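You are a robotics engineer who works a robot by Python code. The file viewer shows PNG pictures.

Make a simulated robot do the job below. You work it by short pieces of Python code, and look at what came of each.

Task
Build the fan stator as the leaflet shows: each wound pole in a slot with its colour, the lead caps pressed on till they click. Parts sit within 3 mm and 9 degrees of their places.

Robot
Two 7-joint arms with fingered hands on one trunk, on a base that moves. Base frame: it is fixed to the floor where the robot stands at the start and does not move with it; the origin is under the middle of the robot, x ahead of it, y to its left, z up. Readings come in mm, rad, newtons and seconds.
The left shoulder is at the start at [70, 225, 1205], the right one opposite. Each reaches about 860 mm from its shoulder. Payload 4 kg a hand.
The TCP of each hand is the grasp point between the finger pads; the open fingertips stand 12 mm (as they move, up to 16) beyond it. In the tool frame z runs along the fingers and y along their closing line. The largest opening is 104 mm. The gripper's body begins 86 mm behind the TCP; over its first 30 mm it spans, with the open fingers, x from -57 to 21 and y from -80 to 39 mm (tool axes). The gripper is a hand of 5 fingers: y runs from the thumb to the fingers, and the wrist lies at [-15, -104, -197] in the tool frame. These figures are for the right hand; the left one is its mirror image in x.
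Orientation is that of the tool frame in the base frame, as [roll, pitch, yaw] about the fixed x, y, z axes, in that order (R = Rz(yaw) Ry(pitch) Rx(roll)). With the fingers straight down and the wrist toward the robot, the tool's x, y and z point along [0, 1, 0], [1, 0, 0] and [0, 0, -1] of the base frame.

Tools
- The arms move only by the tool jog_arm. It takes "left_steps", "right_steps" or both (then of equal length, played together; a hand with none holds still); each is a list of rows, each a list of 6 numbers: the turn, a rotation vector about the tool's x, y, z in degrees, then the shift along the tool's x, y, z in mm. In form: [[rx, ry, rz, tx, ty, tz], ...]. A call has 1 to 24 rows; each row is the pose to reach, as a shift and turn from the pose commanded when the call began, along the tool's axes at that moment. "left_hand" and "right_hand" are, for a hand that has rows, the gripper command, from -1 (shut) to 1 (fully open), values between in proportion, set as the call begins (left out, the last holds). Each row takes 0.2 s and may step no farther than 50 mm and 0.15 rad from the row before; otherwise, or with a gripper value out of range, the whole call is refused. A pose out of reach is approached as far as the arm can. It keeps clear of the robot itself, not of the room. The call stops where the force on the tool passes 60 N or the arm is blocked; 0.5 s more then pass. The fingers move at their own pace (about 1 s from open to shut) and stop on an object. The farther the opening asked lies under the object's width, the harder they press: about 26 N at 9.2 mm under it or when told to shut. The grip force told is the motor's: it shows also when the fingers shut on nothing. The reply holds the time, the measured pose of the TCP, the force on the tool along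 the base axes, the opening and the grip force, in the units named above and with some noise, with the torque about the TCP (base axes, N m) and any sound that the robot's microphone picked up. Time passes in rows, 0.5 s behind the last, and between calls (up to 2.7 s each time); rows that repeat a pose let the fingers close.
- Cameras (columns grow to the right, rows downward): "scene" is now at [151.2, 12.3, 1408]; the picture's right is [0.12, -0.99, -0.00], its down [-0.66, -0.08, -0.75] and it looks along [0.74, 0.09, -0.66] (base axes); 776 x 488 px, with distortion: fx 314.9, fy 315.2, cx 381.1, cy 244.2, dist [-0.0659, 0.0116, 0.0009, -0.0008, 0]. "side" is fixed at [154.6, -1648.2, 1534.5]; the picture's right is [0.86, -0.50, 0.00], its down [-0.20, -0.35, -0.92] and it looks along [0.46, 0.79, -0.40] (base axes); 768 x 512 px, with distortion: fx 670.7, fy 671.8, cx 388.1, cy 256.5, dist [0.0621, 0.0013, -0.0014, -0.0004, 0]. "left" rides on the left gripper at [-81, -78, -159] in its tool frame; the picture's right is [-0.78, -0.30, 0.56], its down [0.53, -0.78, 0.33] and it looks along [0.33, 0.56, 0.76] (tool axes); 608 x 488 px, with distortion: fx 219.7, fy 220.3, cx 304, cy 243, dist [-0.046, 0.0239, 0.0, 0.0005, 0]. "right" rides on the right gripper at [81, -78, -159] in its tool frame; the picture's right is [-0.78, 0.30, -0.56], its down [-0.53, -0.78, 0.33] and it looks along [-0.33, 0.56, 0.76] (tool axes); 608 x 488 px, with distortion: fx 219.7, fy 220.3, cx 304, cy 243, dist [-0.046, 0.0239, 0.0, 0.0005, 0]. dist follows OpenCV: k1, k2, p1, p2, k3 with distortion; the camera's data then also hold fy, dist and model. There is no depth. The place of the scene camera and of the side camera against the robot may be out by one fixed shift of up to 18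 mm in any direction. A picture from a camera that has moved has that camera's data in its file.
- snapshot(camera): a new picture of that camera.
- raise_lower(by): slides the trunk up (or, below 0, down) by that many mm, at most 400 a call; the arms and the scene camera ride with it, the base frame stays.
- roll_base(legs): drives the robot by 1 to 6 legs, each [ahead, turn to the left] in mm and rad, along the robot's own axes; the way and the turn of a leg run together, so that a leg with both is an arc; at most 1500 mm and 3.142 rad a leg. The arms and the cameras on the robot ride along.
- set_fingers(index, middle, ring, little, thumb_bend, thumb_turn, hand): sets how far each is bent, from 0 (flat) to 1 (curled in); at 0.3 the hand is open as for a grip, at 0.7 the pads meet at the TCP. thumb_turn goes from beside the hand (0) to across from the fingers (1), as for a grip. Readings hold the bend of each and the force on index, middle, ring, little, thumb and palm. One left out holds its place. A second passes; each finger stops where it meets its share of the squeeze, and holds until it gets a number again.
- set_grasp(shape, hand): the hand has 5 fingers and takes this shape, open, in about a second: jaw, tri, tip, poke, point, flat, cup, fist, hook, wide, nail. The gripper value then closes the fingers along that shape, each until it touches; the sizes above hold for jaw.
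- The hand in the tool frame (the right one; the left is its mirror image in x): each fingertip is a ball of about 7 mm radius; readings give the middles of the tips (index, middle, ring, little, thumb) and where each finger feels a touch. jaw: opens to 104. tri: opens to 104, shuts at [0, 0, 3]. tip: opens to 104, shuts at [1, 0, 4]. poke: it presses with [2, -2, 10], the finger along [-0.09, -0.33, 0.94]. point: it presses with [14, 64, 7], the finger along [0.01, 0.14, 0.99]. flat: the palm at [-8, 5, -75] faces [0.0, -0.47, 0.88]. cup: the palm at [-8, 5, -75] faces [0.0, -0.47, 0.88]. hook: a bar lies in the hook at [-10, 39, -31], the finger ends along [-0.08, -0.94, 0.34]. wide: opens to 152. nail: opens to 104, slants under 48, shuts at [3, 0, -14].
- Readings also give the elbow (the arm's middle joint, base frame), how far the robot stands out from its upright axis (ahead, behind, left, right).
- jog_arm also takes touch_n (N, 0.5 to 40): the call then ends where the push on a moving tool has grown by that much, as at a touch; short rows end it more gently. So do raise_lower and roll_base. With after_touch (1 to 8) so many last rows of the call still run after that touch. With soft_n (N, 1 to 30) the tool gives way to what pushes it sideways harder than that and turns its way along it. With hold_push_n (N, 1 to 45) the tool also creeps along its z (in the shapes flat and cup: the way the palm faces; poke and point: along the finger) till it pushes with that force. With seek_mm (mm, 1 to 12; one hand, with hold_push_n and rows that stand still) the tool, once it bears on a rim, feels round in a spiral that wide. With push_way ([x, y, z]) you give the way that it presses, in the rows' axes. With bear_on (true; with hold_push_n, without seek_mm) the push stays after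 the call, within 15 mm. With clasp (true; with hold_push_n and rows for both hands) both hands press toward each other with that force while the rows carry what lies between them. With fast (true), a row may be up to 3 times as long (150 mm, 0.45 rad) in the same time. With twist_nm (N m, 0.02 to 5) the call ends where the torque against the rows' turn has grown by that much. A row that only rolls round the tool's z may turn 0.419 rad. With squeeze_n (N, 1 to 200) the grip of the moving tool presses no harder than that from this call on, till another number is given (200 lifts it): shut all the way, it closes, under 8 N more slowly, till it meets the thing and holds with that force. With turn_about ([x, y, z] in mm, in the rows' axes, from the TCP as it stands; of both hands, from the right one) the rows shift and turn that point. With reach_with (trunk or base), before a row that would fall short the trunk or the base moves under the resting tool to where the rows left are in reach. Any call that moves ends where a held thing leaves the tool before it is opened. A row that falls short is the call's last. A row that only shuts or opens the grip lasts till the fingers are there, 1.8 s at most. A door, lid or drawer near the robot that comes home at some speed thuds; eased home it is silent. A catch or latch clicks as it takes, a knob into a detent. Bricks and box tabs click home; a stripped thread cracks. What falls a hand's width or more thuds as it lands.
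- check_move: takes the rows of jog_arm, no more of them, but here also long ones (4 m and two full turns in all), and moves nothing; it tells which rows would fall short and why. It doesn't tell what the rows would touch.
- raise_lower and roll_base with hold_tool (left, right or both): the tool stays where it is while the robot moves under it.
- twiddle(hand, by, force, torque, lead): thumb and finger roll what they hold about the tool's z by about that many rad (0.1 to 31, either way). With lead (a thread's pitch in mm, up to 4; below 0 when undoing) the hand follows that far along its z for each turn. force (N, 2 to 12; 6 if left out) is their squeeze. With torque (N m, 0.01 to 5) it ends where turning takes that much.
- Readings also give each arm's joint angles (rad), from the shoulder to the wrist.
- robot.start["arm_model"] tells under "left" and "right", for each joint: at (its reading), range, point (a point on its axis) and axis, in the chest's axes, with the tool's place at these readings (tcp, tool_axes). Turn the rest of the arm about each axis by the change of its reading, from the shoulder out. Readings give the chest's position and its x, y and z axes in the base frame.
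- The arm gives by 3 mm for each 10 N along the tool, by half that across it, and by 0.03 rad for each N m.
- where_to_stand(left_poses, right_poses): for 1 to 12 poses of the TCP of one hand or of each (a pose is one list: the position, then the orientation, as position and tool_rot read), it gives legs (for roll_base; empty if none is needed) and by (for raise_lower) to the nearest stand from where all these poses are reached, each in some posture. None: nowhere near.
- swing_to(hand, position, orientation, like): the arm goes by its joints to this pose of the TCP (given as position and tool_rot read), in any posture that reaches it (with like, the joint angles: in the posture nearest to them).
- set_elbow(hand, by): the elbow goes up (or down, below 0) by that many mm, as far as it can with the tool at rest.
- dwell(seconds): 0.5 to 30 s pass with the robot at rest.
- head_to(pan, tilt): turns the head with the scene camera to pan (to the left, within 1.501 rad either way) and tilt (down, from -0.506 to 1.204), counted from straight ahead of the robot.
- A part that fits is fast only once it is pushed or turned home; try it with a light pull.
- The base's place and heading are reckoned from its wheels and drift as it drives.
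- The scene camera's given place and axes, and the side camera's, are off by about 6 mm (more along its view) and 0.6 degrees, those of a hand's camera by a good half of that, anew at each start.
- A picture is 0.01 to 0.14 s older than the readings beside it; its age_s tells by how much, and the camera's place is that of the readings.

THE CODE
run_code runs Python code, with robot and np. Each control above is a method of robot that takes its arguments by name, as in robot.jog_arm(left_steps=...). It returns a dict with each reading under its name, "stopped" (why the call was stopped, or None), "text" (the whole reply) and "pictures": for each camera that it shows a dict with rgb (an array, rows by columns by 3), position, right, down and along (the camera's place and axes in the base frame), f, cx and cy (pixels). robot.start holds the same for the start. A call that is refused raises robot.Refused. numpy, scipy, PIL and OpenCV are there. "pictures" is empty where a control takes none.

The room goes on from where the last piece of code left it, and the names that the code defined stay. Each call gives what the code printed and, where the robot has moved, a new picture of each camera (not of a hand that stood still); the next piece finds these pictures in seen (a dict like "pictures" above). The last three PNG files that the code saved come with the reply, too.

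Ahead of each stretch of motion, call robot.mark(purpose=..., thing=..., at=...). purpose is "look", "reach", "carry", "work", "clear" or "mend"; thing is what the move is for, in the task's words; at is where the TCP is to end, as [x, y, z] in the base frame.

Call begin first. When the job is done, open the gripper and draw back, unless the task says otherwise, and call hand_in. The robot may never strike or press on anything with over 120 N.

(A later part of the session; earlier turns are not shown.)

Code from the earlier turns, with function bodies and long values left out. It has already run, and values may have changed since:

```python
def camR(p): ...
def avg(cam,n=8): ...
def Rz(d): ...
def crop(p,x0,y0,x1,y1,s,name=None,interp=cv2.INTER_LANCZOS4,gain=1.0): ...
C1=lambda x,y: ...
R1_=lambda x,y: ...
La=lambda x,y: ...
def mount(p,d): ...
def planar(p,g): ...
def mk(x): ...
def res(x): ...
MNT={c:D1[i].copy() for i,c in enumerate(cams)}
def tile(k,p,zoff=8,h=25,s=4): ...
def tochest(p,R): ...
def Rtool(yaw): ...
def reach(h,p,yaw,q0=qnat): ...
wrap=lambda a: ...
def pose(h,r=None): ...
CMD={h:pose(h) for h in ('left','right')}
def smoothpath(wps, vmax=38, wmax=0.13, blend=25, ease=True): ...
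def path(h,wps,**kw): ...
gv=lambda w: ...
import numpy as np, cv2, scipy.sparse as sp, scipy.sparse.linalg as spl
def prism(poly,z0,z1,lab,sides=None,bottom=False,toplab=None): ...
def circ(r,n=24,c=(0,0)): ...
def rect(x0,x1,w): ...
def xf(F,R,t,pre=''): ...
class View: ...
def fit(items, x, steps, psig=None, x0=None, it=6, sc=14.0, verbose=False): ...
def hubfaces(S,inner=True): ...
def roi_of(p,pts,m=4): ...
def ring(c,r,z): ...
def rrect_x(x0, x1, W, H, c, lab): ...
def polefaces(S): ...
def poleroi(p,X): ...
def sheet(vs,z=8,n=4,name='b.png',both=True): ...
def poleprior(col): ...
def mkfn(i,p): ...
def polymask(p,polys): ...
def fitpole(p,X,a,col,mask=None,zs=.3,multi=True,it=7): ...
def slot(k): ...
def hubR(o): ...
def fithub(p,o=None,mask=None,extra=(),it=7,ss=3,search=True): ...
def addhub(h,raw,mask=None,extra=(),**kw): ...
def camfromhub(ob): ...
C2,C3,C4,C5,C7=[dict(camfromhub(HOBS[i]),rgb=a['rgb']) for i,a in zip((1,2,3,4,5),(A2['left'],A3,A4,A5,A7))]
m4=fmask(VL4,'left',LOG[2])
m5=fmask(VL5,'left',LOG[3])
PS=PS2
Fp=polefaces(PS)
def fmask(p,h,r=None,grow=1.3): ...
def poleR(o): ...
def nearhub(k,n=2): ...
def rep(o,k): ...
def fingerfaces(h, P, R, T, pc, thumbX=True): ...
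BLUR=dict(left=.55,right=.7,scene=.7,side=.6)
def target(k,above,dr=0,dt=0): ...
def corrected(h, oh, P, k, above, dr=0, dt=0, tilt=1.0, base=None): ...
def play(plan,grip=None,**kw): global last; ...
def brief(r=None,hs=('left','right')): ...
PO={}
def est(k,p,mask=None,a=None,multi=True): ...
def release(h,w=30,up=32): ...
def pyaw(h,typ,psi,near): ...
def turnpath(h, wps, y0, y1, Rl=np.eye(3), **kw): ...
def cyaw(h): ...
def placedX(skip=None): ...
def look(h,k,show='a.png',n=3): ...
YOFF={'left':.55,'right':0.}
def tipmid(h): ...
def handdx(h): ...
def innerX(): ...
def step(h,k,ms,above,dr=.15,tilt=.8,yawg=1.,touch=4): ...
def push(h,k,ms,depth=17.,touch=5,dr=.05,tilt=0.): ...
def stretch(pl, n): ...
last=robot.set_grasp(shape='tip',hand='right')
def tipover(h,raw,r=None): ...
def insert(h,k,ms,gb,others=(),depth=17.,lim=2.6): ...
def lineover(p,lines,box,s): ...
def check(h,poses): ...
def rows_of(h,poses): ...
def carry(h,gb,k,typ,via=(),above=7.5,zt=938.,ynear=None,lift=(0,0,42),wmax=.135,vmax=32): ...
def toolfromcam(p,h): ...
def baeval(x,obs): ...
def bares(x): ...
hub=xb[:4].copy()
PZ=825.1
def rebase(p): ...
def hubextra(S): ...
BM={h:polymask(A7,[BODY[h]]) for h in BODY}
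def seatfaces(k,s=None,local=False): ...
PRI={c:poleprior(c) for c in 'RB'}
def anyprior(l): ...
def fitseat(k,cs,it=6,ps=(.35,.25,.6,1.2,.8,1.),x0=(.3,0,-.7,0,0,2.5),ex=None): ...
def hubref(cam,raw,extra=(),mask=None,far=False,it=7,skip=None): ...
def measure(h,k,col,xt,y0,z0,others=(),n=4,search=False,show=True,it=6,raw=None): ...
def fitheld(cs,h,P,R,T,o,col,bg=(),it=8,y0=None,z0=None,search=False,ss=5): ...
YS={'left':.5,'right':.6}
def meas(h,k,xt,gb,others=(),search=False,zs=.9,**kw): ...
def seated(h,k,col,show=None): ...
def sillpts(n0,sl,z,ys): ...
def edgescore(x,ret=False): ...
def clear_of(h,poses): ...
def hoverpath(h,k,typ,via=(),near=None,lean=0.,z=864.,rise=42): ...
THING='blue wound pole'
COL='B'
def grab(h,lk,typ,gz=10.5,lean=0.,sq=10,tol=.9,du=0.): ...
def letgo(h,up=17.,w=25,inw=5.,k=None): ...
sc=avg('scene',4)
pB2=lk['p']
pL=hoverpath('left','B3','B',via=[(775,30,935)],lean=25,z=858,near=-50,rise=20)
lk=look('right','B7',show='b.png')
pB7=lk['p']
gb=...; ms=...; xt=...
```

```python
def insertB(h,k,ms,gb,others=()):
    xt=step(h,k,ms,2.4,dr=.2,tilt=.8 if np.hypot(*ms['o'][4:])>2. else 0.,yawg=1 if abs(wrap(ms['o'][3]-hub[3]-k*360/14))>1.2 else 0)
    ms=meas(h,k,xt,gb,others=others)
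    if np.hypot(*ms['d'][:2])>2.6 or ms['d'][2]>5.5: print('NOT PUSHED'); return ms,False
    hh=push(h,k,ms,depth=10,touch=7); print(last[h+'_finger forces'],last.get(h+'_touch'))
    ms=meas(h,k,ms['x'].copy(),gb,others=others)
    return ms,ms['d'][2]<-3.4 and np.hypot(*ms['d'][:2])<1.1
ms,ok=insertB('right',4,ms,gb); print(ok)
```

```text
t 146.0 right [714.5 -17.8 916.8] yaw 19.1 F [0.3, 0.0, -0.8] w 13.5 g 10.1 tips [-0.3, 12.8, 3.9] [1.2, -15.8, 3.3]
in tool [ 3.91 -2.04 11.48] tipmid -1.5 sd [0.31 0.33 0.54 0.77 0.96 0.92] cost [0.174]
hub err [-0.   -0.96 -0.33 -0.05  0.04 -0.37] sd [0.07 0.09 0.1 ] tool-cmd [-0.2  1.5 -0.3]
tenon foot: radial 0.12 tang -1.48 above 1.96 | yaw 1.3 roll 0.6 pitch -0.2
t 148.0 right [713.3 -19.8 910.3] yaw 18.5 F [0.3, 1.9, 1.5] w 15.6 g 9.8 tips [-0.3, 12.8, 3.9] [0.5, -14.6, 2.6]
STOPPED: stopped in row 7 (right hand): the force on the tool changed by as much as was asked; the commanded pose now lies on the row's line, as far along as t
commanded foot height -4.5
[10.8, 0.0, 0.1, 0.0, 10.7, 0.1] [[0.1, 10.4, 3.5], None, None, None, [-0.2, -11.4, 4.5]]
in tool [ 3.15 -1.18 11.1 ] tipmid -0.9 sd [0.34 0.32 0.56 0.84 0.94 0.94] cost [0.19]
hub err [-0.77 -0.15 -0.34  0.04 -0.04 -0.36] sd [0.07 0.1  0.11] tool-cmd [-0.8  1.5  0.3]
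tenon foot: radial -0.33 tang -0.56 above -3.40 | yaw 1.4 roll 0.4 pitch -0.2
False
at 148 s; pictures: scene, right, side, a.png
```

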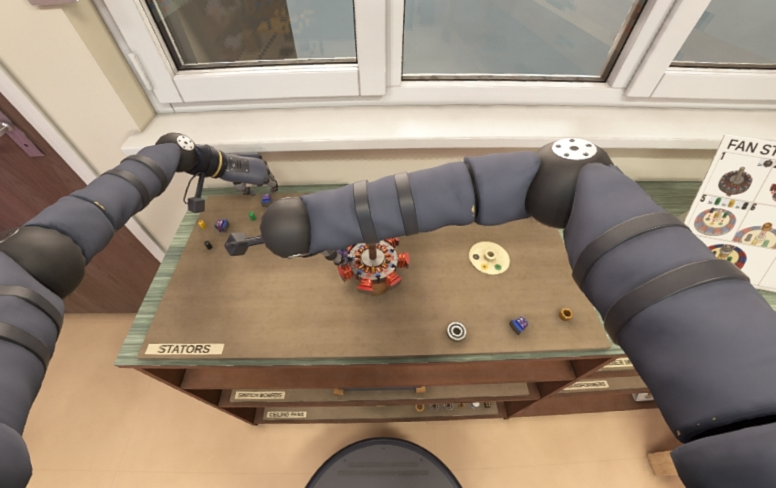

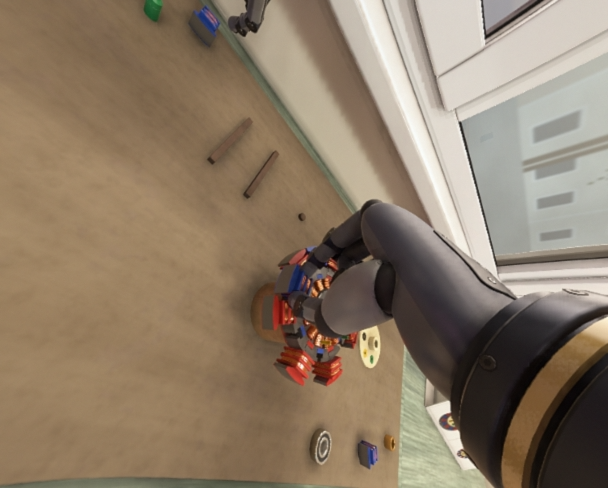

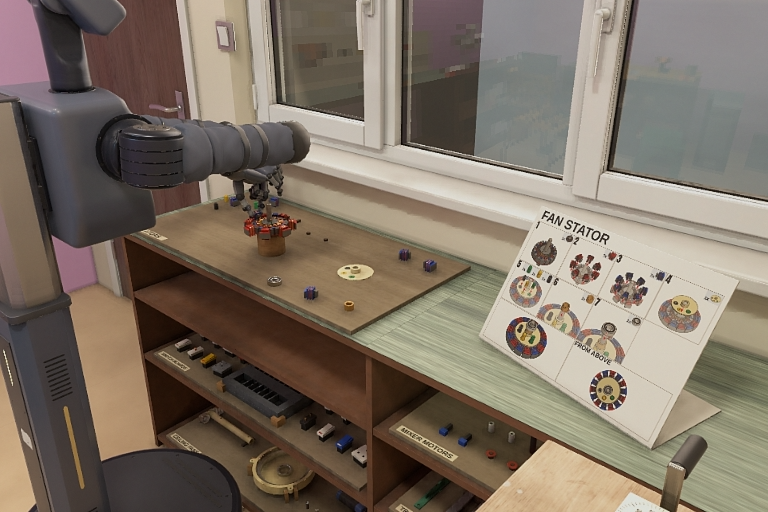

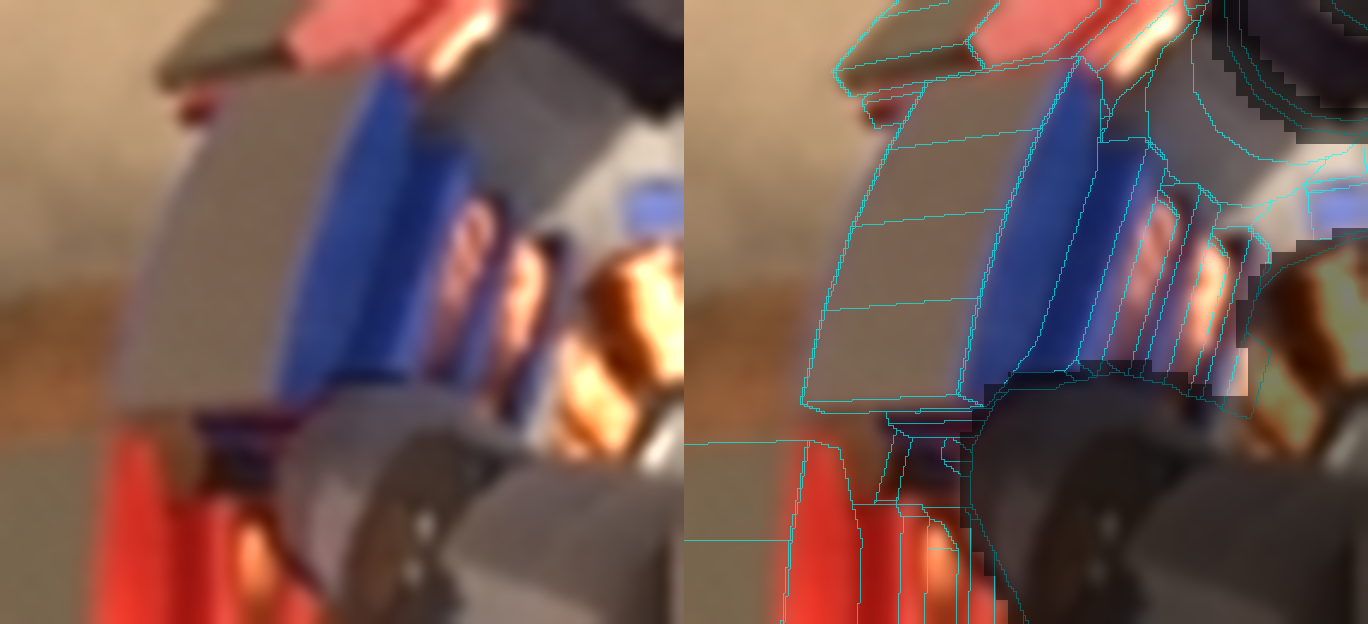

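```python
def letgo(h,up=26.,w=26):
    p,R=CMD[h]; robot.mark(purpose='clear',thing=THING,at=[float(v) for v in p+[0,0,up]])
    play({h:[(p+[0,0,-.3],R),(p+[0,0,.3],R),(p+[0,0,4],R),(p+[0,0,up*.6],R),(p+[0,0,up],R)]},{h:gv(w)}); brief(hs=[h])
letgo('right'); x,CR=seated('right',4,'B',show='a.png')
```

```text
t 150.1 right [715.6 -19.6 936.4] yaw 18.5 F [1.1, 0.7, 0.7] w 27.2 g 0.1 tips [-0.8, 19.9, 3.8] [0.1, -20.8, 2.5]
hub err [ 0.88 -0.89 -0.16] scan 0.30000000000000004
seat 4 [ 0.72 -0.17  0.82  0.03 -0.25  3.05] [0.29]
at 150 s; pictures: scene, right, side, a.png
```

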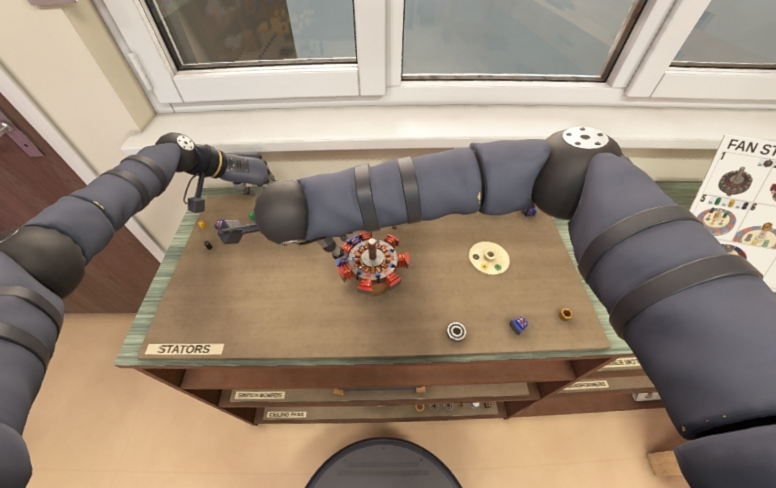

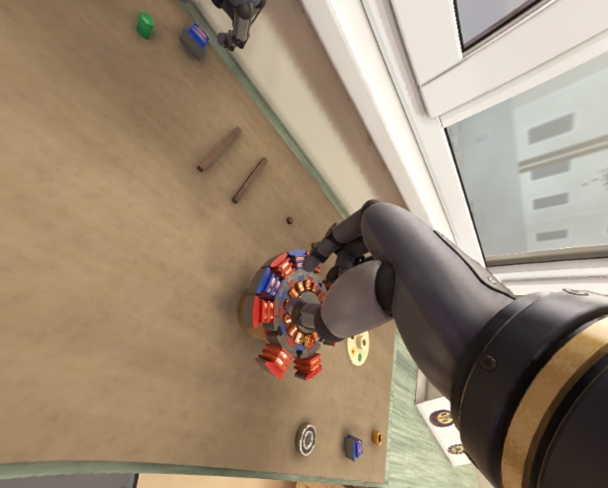

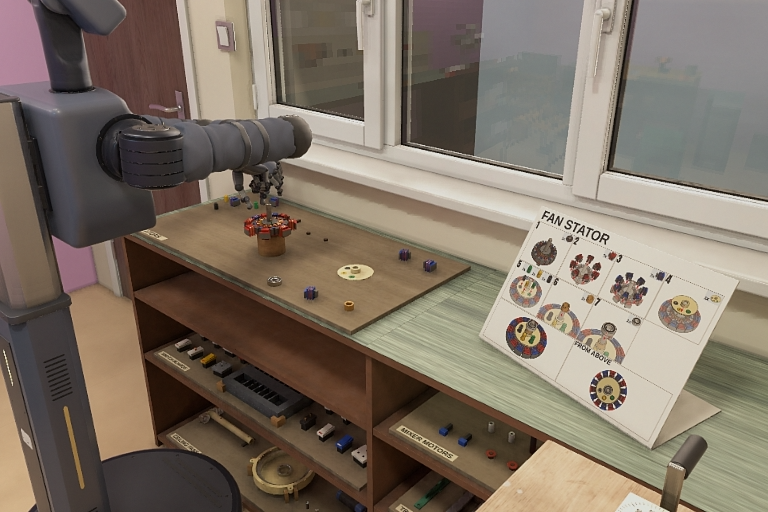

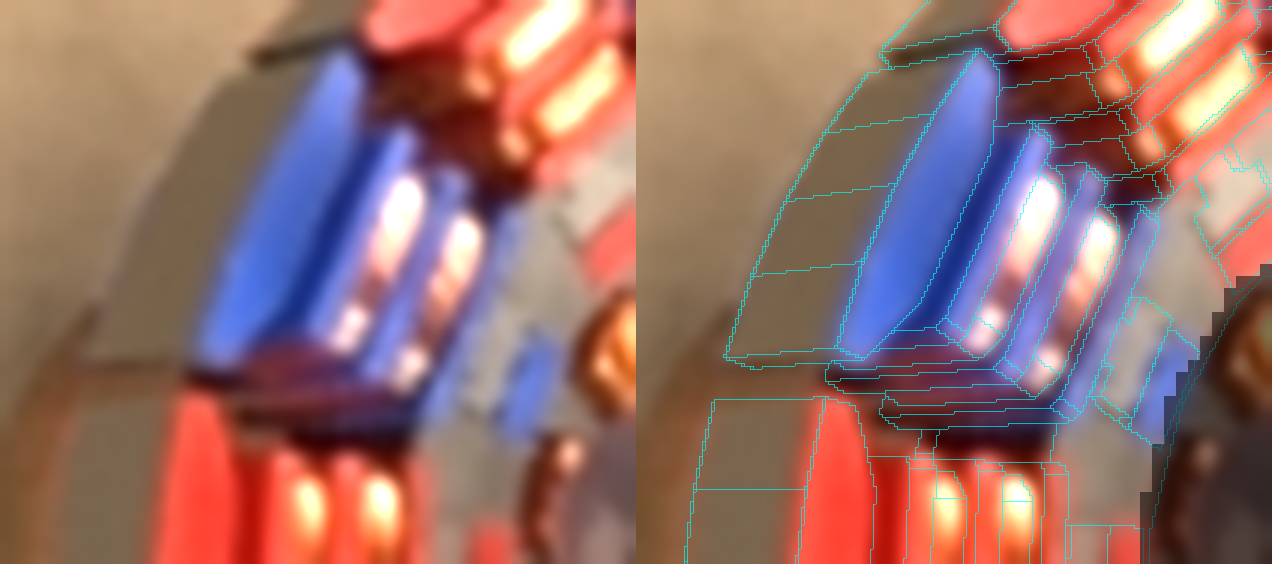

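```python
pR=hoverpath('right','B6','B',via=[(660,-60,955),(650,-170,945)],lean=-15,near=30)
lk=look('left','B3',show='b.png'); pB3=lk['p']; est('B1',pB3)
if pR and lk['cost']<.25:
    robot.mark(purpose='reach',thing=THING,at=[float(PO['B6'][0]),float(PO['B6'][1]),838.0])
    play({'right':pR},{'right':gv(34)}); brief(hs=['right'])
    gb=grab('left',lk,'B',gz=12.,lean=25)
    if gb:
        xt=carry('left',gb,10,'B',lift=(-14,-10,30),via=[(800,150,915),(670,-10,955),(665,-95,958)],ynear=-10,above=11,zt=955,vmax=36)
        if xt is not None: ms=meas('left',10,xt,gb,search=True); sheet(ms['vv']+[ms['vh']],name='c.png')
```

```text
clearance sill, shaft (240.6, 42.4)
right B6 yaw 45 12 right hand would fall short: row 9, 10 (row 9: joint 4 at its end (1 is at the shoulder); short by 37.0 mm and 0.035 rad; another posture of the arm reaches the last pose; with reach_with the robot looks for a place from which the rows are in reach)
right fingertips at the last pose, as now bent (base frame): [[720.0, -356.0, 861.0], [699.0, -369.0, 913.0], [707.0, -381.0, 926.0], [713.0, -389.0, 936.0], [691.0, -385.0, 862.0]]
B3 was [ 871.2  261.5  824.9 -151.5] now [ 871.85  261.46  824.95 -151.72] cost 0.084 tool [869.8 264.8 856.5]
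B1 [762.  327.1 825.7 -73.4] 0.134
at 150 s; pictures: scene, side, b.png
```

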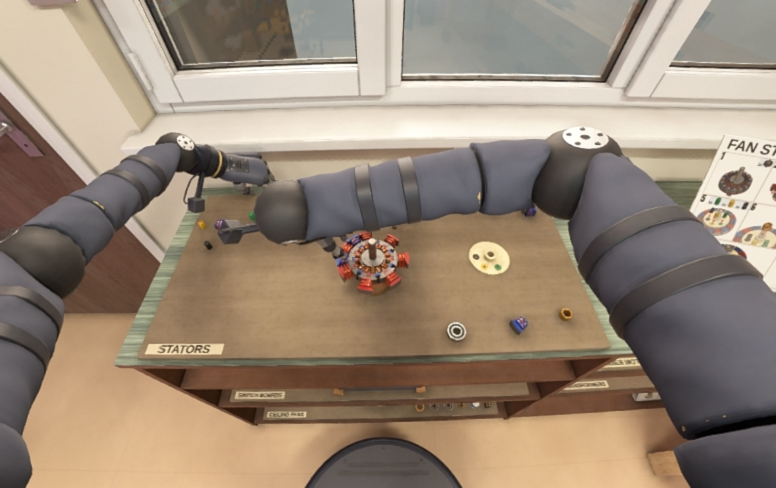

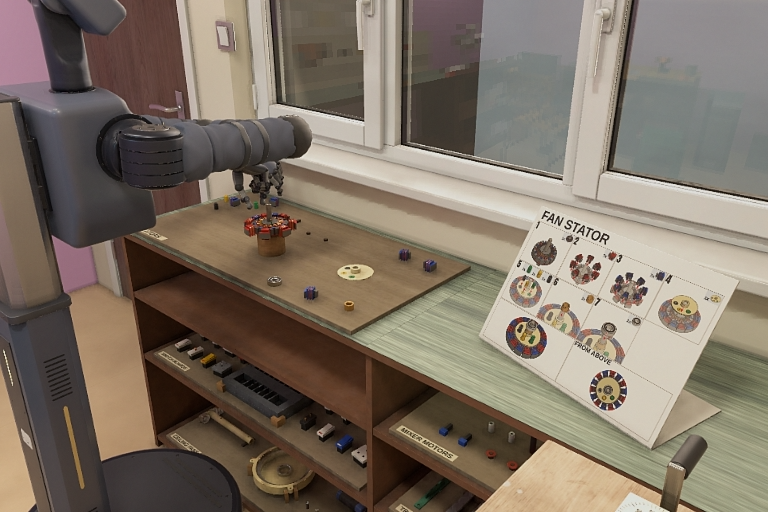

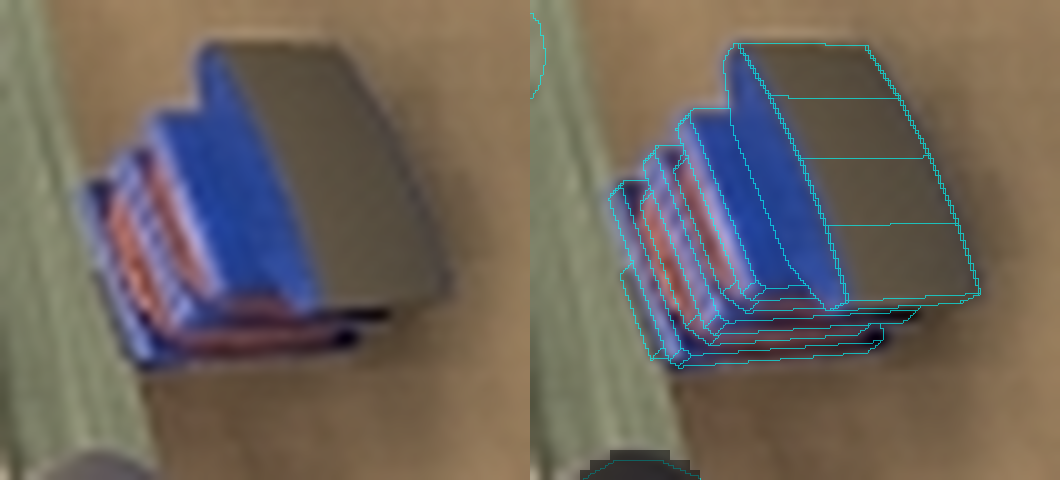

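```python
pR=hoverpath('right','B6','B',via=[(668,-60,955),(690,-170,940)],lean=-15,near=30,rise=14,z=860)
if pR and lk['cost']<.25:
    robot.mark(purpose='reach',thing=THING,at=[float(PO['B6'][0]),float(PO['B6'][1]),838.0])
    play({'right':pR},{'right':gv(34)}); brief(hs=['right']); print(last['right_joint angles'],last['right_elbow'])
    gb=grab('left',lk,'B',gz=12.,lean=25)
    if gb:
        xt=carry('left',gb,10,'B',lift=(-14,-10,30),via=[(800,150,915),(675,-10,955),(672,-95,958)],ynear=-10,above=11,zt=955,vmax=36)
        if xt is not None: ms=meas('left',10,xt,gb,search=True); sheet(ms['vv']+[ms['vh']],name='c.png')
```

```text
clearance sill, shaft (239.1, 38.0)
right B6 yaw 45 12 every row is in reach
t 153.0 right [ 706.7 -369.1  861.1] yaw 44.6 F [-0.3, -0.2, 0.2] w 34.0 g 0.0 tips [0.4, 23.2, 3.8] [0.1, -24.7, 3.1]
[1.489, 1.316, -2.15, 2.436, 0.272, -0.962, 1.047] [580.1, -698.9, 1179.7]
before closing: pinch point off by [-0.51  0.36  0.37] cost 0.117
t 155.9 left [871.5 261.2 839.5] yaw -61.2 F [0.2, 0.0, 0.4] w 15.8 g 9.9 tips [0.2, 15.2, 3.7] [0.5, -14.1, 3.5]
  clearance sill, shaft (24.7, 44.0)
16 rows
t 159.6 left [ 722.1 -128.2  923.1] yaw -6.0 F [0.0, -0.5, -0.9] w 15.6 g 9.7 tips [0.2, 15.2, 3.7] [0.5, -14.1, 3.5]
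in tool [-5.31  0.93  9.63] tipmid 0.5 sd [0.21 0.21 0.37 0.78 0.71 0.76] cost [0.274]
hub err [ 0.28  0.46 -0.84 -0.05 -0.06 -0.19] sd [0.05 0.09 0.08] tool-cmd [-1.4  2.5 -4.3]
tenon foot: radial 2.22 tang -0.28 above 9.69 | yaw 0.8 roll -1.5 pitch 1.1
at 160 s; pictures: scene, right, left, side, a.png, c.png
```

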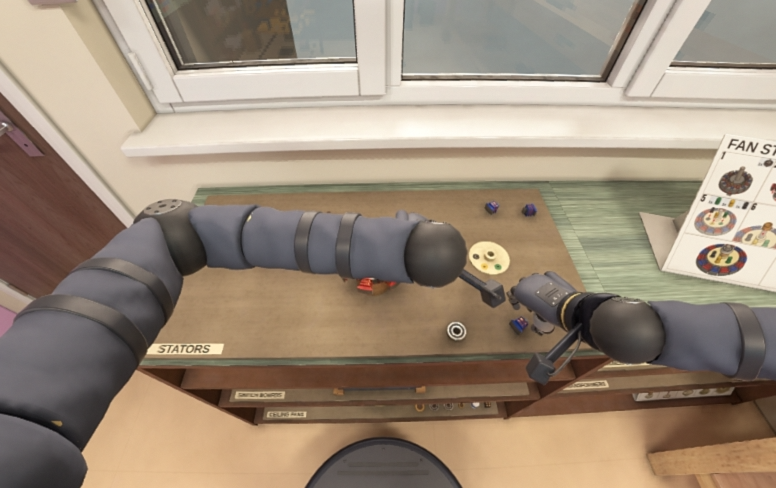

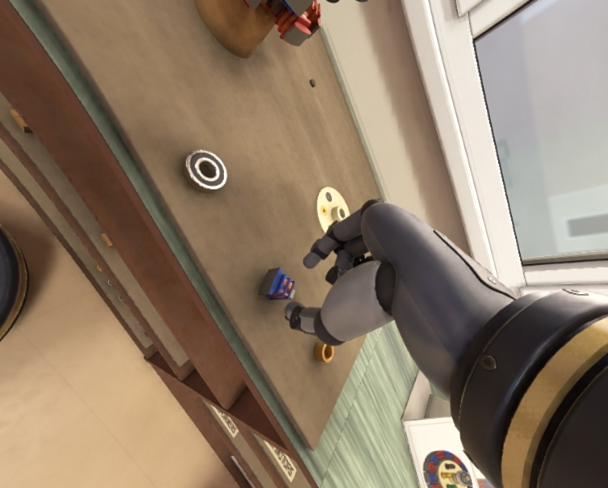

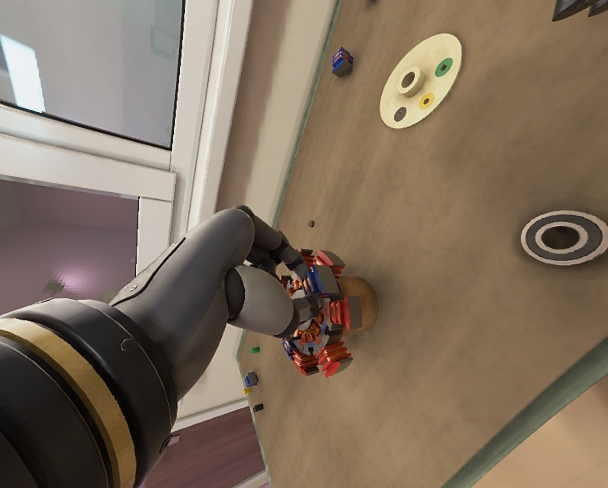

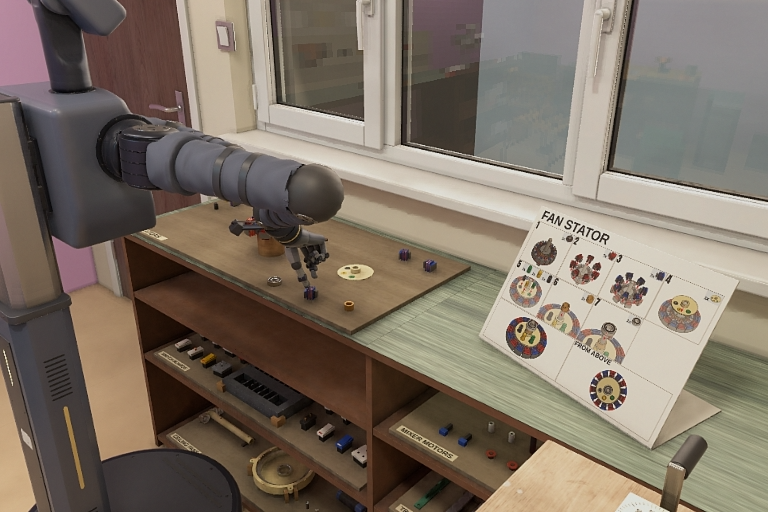

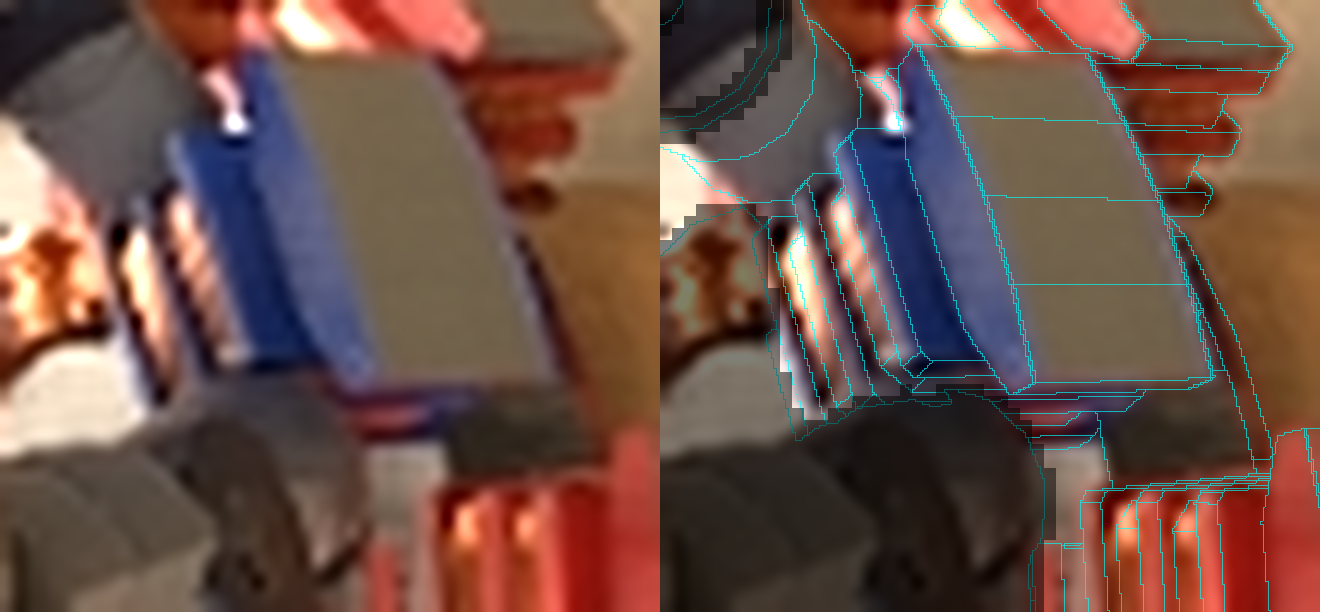

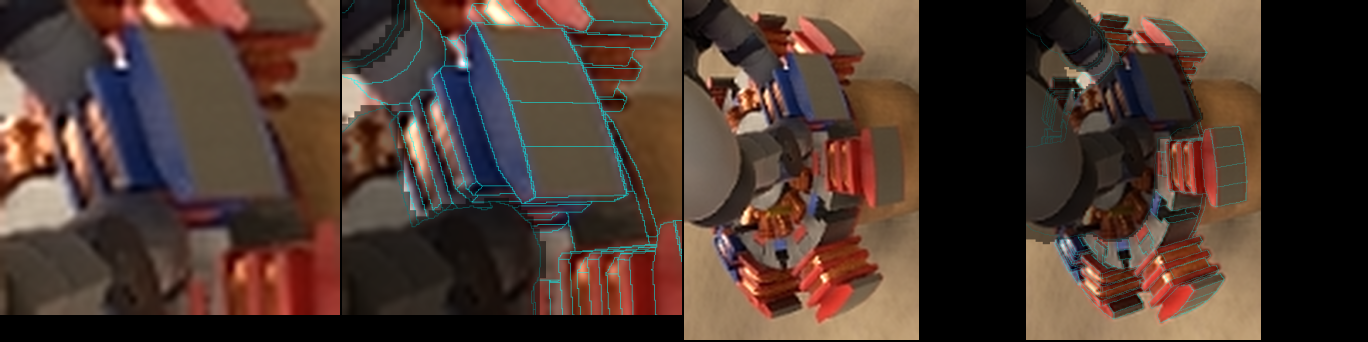

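```python
def polefaces(S):
    g=lambda k:S[k]; hc=g('hc'); f0,f1,tf=g('f0'),g('f1'),g('tf'); mid=(f0+f1)/2; sh=f0-g('ts')
    T=[(g('t0'),-g('wh')/2),(g('t1'),-g('wh')/2),(g('t1'),-g('wn')/2),(sh,-g('wn')/2),(sh,-g('ws')/2),(f0,-g('ws')/2),(f0,g('ws')/2),(sh,g('ws')/2),(sh,g('wn')/2),(g('t1'),g('wn')/2),(g('t1'),g('wh')/2),(g('t0'),g('wh')/2)]
    F=prism(T,-hc/2,hc/2,'g',['gm','gp','gm','gi','gm',None,'gn','gi','gn','gp','gn','gi0'])
    for i,(a,b) in enumerate([(f0,f0+tf),(mid-tf/2,mid+tf/2),(f1-tf,f1)]): F+=rrect_x(a,b,g('W'),g('H'),g('ch'),'c%d'%i)
    F+=rrect_x(f0+tf,f1-tf,g('Ww'),g('Hw'),2.,'w')
    Ws=g('Ws'); ys=np.linspace(-1,1,5); hs=g('hs')
    shoe=[(f1,-g('sw')),(g('s0'),-Ws/2+g('sd'))]+[(g('s1')-(g('s1')-g('s2'))*y*y,y*Ws/2) for y in ys]+[(g('s0'),Ws/2-g('sd')),(f1,g('sw'))]
    F+=prism(shoe,-hs/2,hs/2,'gs')+prism(shoe,hs/2,hs/2+g('cap'),'cs')+prism(shoe,-hs/2-g('cap'),-hs/2,'cb')
    return F
PS3=dict(PS,ch=.8,hs=PS['hc'],sw=7.,sd=.5,cap=.4)
rR=mount(avg('right',4),MNT['right']); PR_,RR_=toolfromcam(rR,'right')
ob=[(pB3,PO['B3'],'B','left',None),(pB3,PO['B1'],'B','left',None),(pB7,PO['B7'],'B','right',None),(pB7,PO['B6'],'B','right',None),(rR,PO['B6'],'B','right',None),(pB2,PO['B3'],'B','left',None),
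    (rebase(C2),np.array([636.9,170.9,PZ,-48.3]),'R','left',None),(rebase(C4),np.array([610.9,76.1,PZ,83.1]),'R','left',m4),(rebase(C5),np.array([611,75.9,PZ,83.2]),'R','left',m5),(rebase(C2),np.array([636.2,79.1,PZ,83.1]),'R','left',None)]
pv3=[View(p,poleroi(p,q[:3]),ss=4,cell=5,mask=m,blur=BLUR[h]) for p,q,c,h,m in ob]
pk=['t0','t1','wh','hc','f0','tf','W','H','s0','s1','s2','Ws','hs','sw','sd','cap','ch']; nk=len(pk); no=len(ob)
def mkfn(i,p):
    def fn(x):
        S=dict(PS3); S.update(zip(pk,x[:nk])); S['f1']=-S['f0']; S['cap']=max(S['cap'],.05); S['ch']=max(S['ch'],.05); o=x[nk+4*i:nk+4*i+4]
        return xf(polefaces(S),Rz(o[3]),o[:3]),camR(p),p['position']
    return fn
x=np.r_[[PS3[k] for k in pk],np.ravel([np.r_[q[:2],PZ,q[3]] for p,q,*_ in ob])]
x,Hm=fit([(v,mkfn(i,v.p),list(range(nk))+list(range(nk+4*i,nk+4*i+4)),PRI[ob[i][2]]) for i,v in enumerate(pv3)],x,np.r_[np.full(nk,.25),np.tile([.25,.25,.25,1],no)],np.r_[np.full(nk,.7),np.tile([10,10,.3,20],no)],it=8,sc=18)
print({k:(round(float(PS3[k]),2),round(float(v),2)) for k,v in zip(pk,x[:nk])}); print(x[nk:].reshape(-1,4).round(2))
PS3.update(zip(pk,x[:nk])); PS3['f1']=-PS3['f0']; PS3['cap']=max(PS3['cap'],.05); PS3['ch']=max(PS3['ch'],.05); sheet(pv3[:6],name='b.png')
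Fp_old=Fp; Fp=polefaces(PS3); PO['B6']=x[nk+16:nk+20].copy()
ms=meas('left',10,ms['x'].copy(),gb,zs=.7); print(gb['rel'])
```

```text
{'t0': (-15.63, -15.55), 't1': (-11.82, -11.87), 'wh': (9.4, 9.18), 'hc': (16.1, 16.41), 'f0': (-7.53, -7.58), 'tf': (2.37, 2.39), 'W': (18.9, 18.44), 'H': (25.67, 26.05), 's0': (9.87, 9.87), 's1': (14.04, 14.03), 's2': (12.53, 12.64), 'Ws': (27.49, 27.59), 'hs': (16.1, 15.91), 'sw': (7.0, 6.46), 'sd': (0.5, 0.43), 'cap': (0.4, 0.09), 'ch': (0.8, 0.63)}
[[ 871.64  261.54  825.06 -151.46]
 [ 762.    327.18  825.3   -73.44]
 [ 754.42 -410.66  825.11   85.19]
 [ 705.39 -370.72  825.21  134.72]
 [ 705.46 -371.03  825.06  134.28]
 [ 871.25  261.42  824.86 -151.68]
 [ 637.31  171.07  825.18  -48.24]
 [ 611.18   76.24  825.04   82.68]
 [ 611.37   76.11  825.02   82.99]
 [ 636.47   79.25  825.11   83.09]]
in tool [-5.02  1.02  9.83] tipmid 0.5 sd [0.22 0.22 0.36 0.78 0.71 0.74] cost [0.278]
hub err [ 0.3   0.56 -0.91 -0.05 -0.06 -0.23] sd [0.05 0.09 0.08] tool-cmd [-1.4  2.4 -4.3]
tenon foot: radial 1.89 tang -0.30 above 9.85 | yaw 0.8 roll -2.0 pitch 1.7
[-4.71709492  0.2314263  10.74076465]
at 160 s; pictures: b.png, a.png
```

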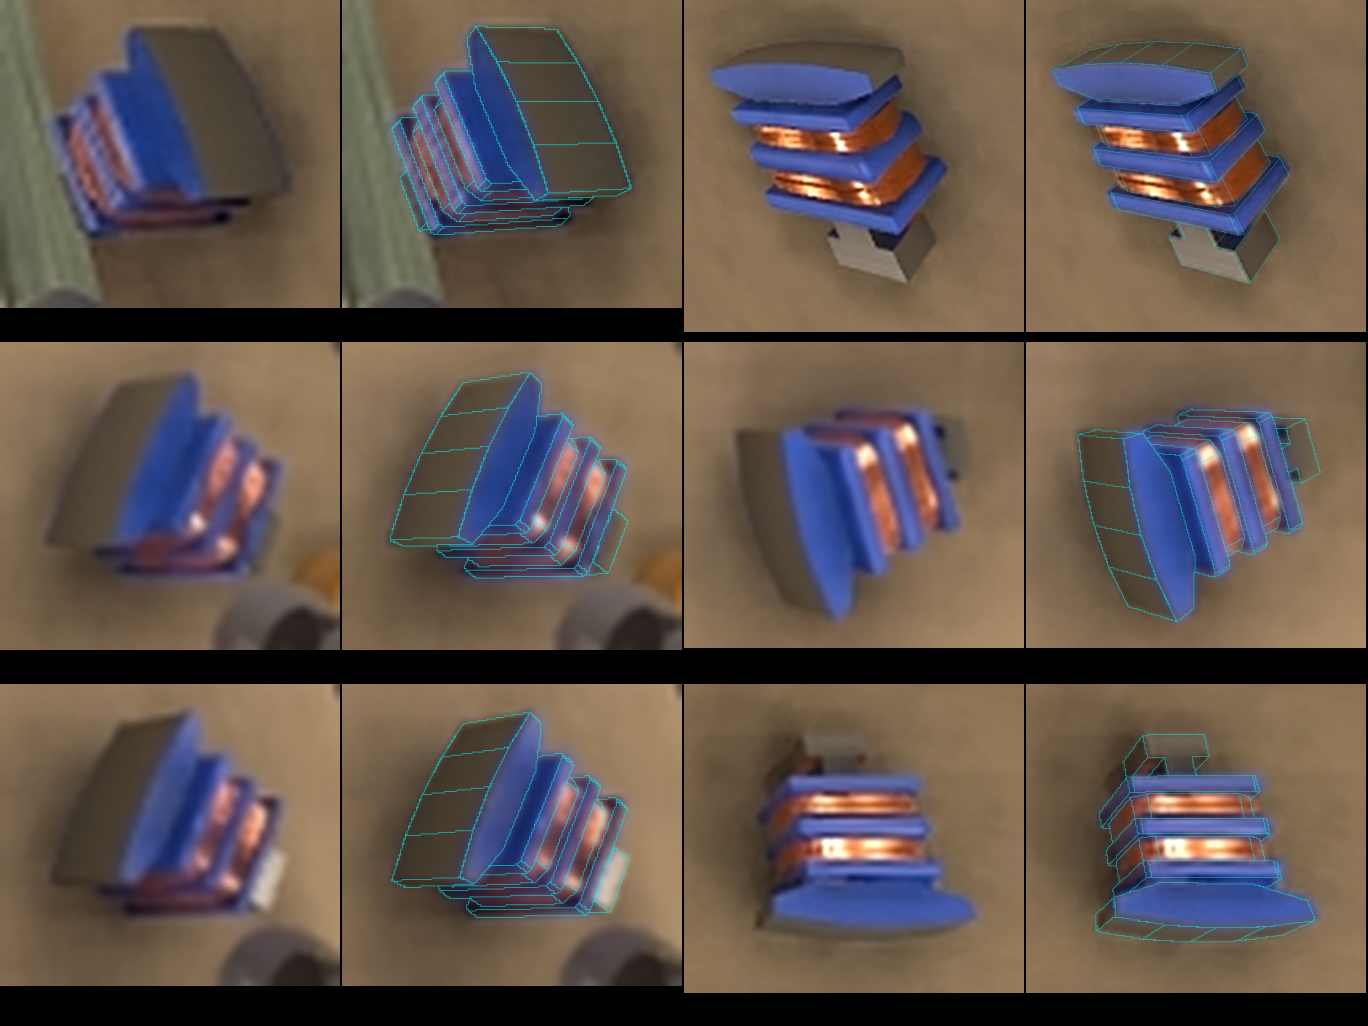

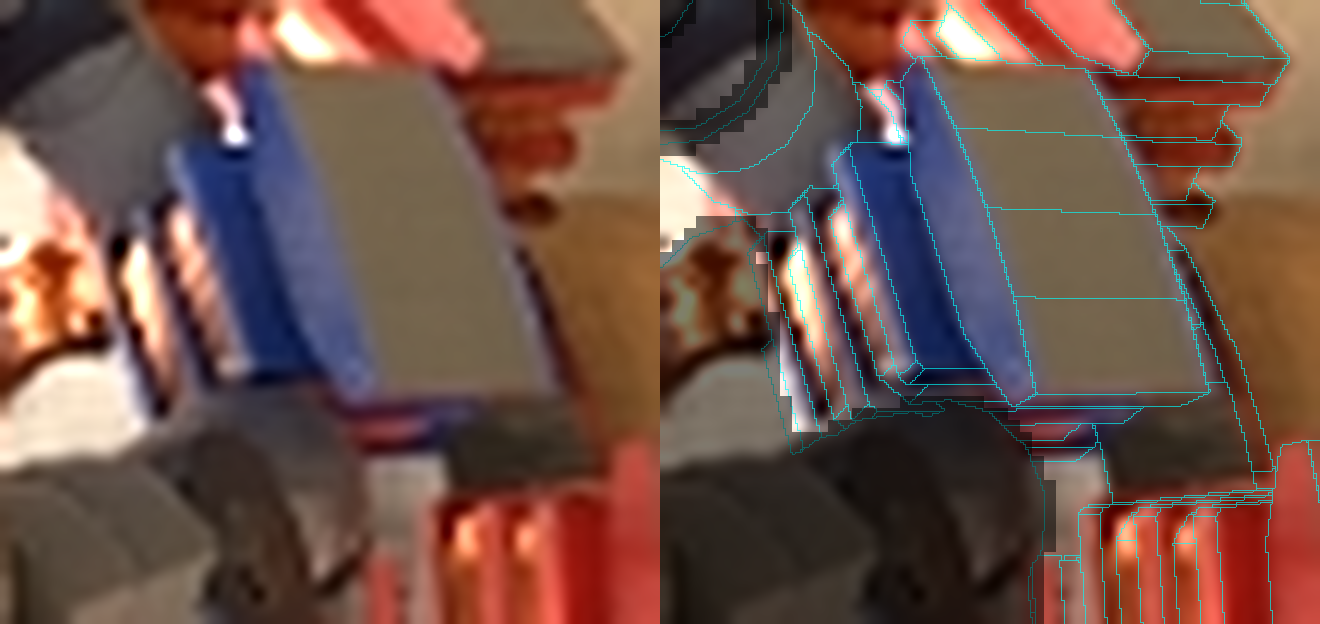

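```python
Fp=Fp_old
def meas(h,k,xt,gb,others=(),search=False,zs=.65,**kw):
    return measure(h,k,COL,xt,(tipmid(h)+YOFF[h],YS[h]),(gb['rel'][2]-.3,zs),others=others,search=search,**kw)
ms['o'][4:]*=.8
ms,ok=insertB('left',10,ms,gb); print(ok)
```

```text
t 160.7 left [ 723.4 -126.3  918.1] yaw -6.0 F [0.2, -0.6, 0.1] w 15.9 g 10.2 tips [0.2, 15.2, 3.7] [-1.5, -14.1, 3.0]
in tool [-5.47  1.29  9.98] tipmid 0.5 sd [0.22 0.23 0.38 0.88 0.81 0.79] cost [0.246]
hub err [ 0.87  1.36 -1.   -0.07 -0.03 -0.15] sd [0.05 0.09 0.08] tool-cmd [-0.7  1.7 -3.1]
tenon foot: radial 1.26 tang 1.29 above 3.14 | yaw 1.3 roll 1.2 pitch -0.4
t 162.9 left [ 720.4 -124.4  911.7] yaw -7.0 F [0.2, -0.2, 1.4] w 16.4 g 10.6 tips [0.2, 15.2, 3.7] [-0.2, -14.3, 3.3]
STOPPED: stopped in row 8 (left hand): the force on the tool changed by as much as was asked; the commanded pose now lies on the row's line, as far along as th
commanded foot height -3.3
[9.5, 0.0, 0.0, 0.0, 11.0, 0.0] [[0.1, 10.7, 4.5], None, None, None, [-1.0, -9.4, 3.9]]
in tool [-5.48  1.51  9.59] tipmid 0.4 sd [0.25 0.25 0.39 0.86 0.8  0.79] cost [0.25]
hub err [-0.04  0.56 -0.54 -0.03 -0.12 -0.19] sd [0.05 0.09 0.08] tool-cmd [-1.4  1.4 -2.4]
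tenon foot: radial 0.68 tang -0.50 above -2.35 | yaw 0.3 roll 0.8 pitch -0.8
False
at 163 s; pictures: scene, left, side, a.png
```

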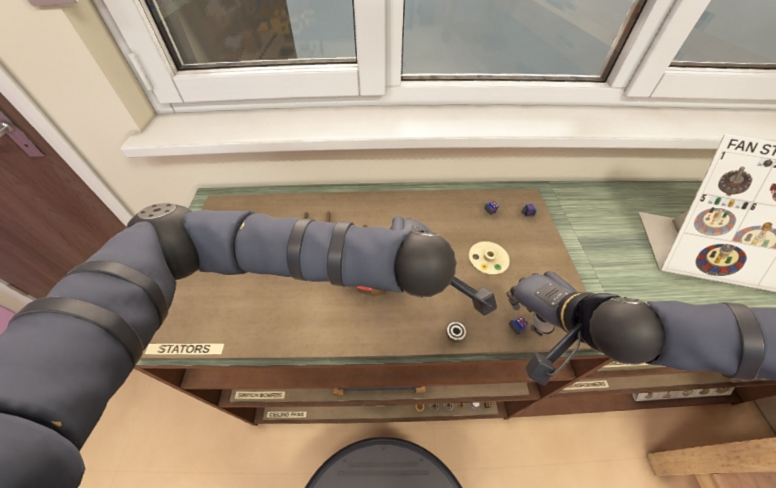

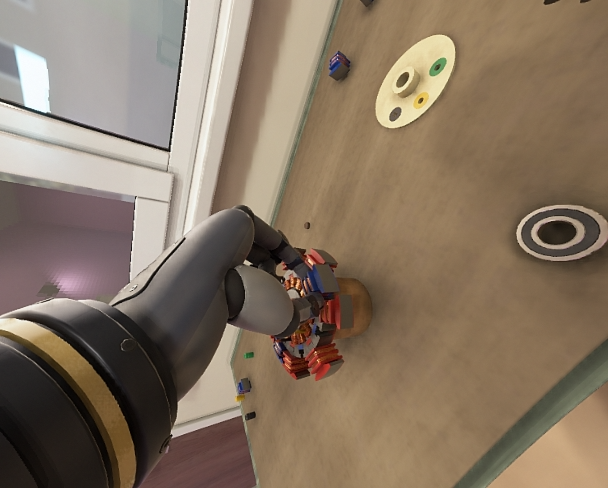

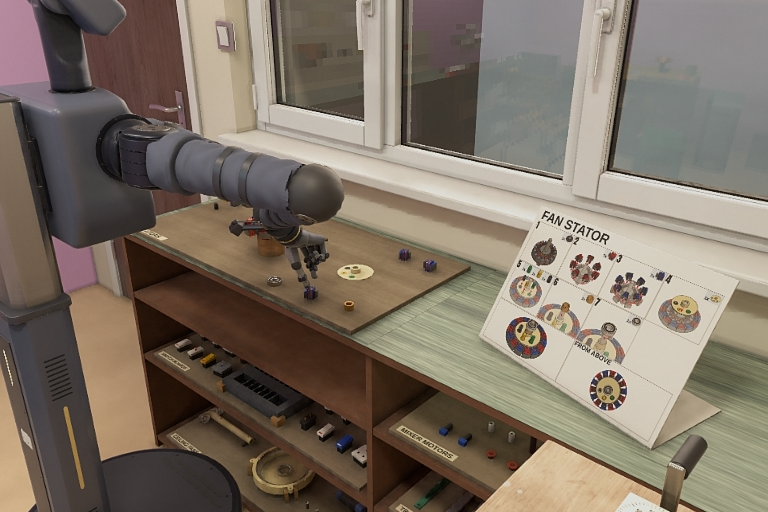

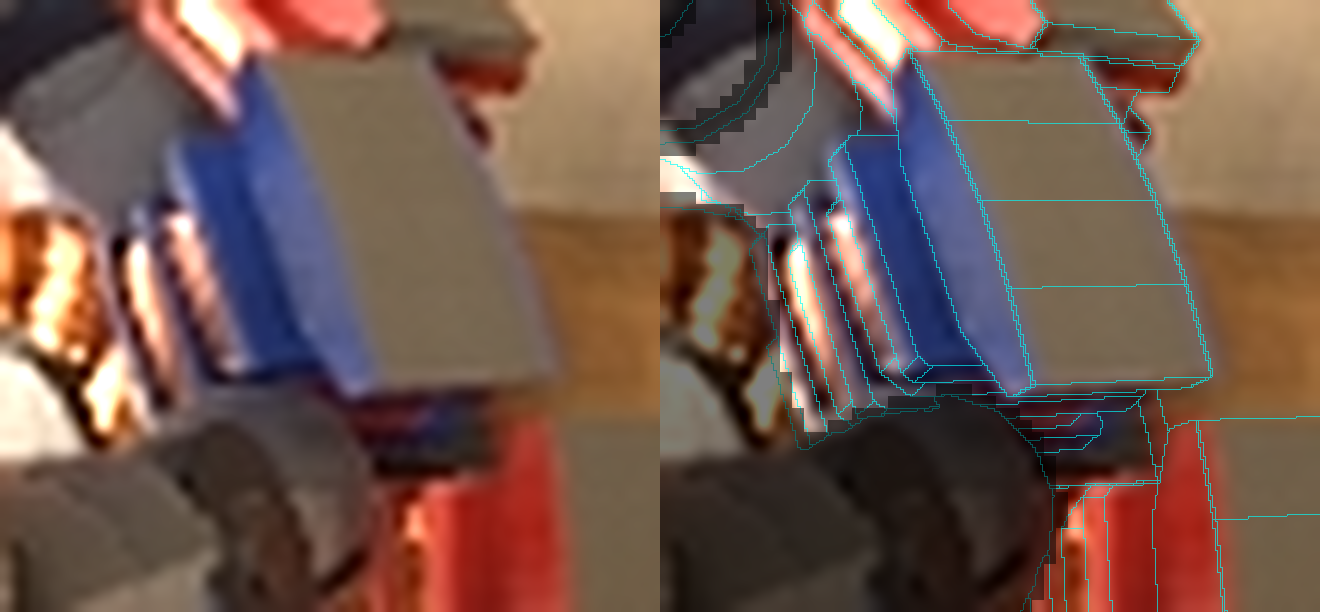

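```python
p,R=CMD['left']; play({'left':[(p+[0.1,0.2,-1.2],R),(p+[0.2,0.3,-2.2],R)]}); brief(hs=['left']); print(last['left_finger forces'],last.get('left_touch'))
ms=meas('left',10,ms['x'].copy(),gb)
```

```text
t 163.5 left [ 720.5 -124.4  911.5] yaw -6.9 F [0.0, -1.3, 3.0] w 16.4 g 9.9 tips [0.2, 15.2, 3.7] [-0.2, -14.3, 3.3]
[9.5, 0.0, 0.0, 0.0, 13.8, 0.0] [[0.0, 11.7, 4.0], None, None, None, [-1.9, -10.7, 6.2]]
in tool [-5.41  1.4   9.5 ] tipmid 0.4 sd [0.25 0.26 0.41 0.86 0.8  0.81] cost [0.228]
hub err [-0.12  0.77 -0.6  -0.07 -0.11 -0.14] sd [0.05 0.09 0.08] tool-cmd [-1.4  0.9 -0.3]
tenon foot: radial 0.84 tang -0.68 above -2.26 | yaw 1.1 roll 0.5 pitch -0.7
at 164 s; pictures: scene, side, a.png
```

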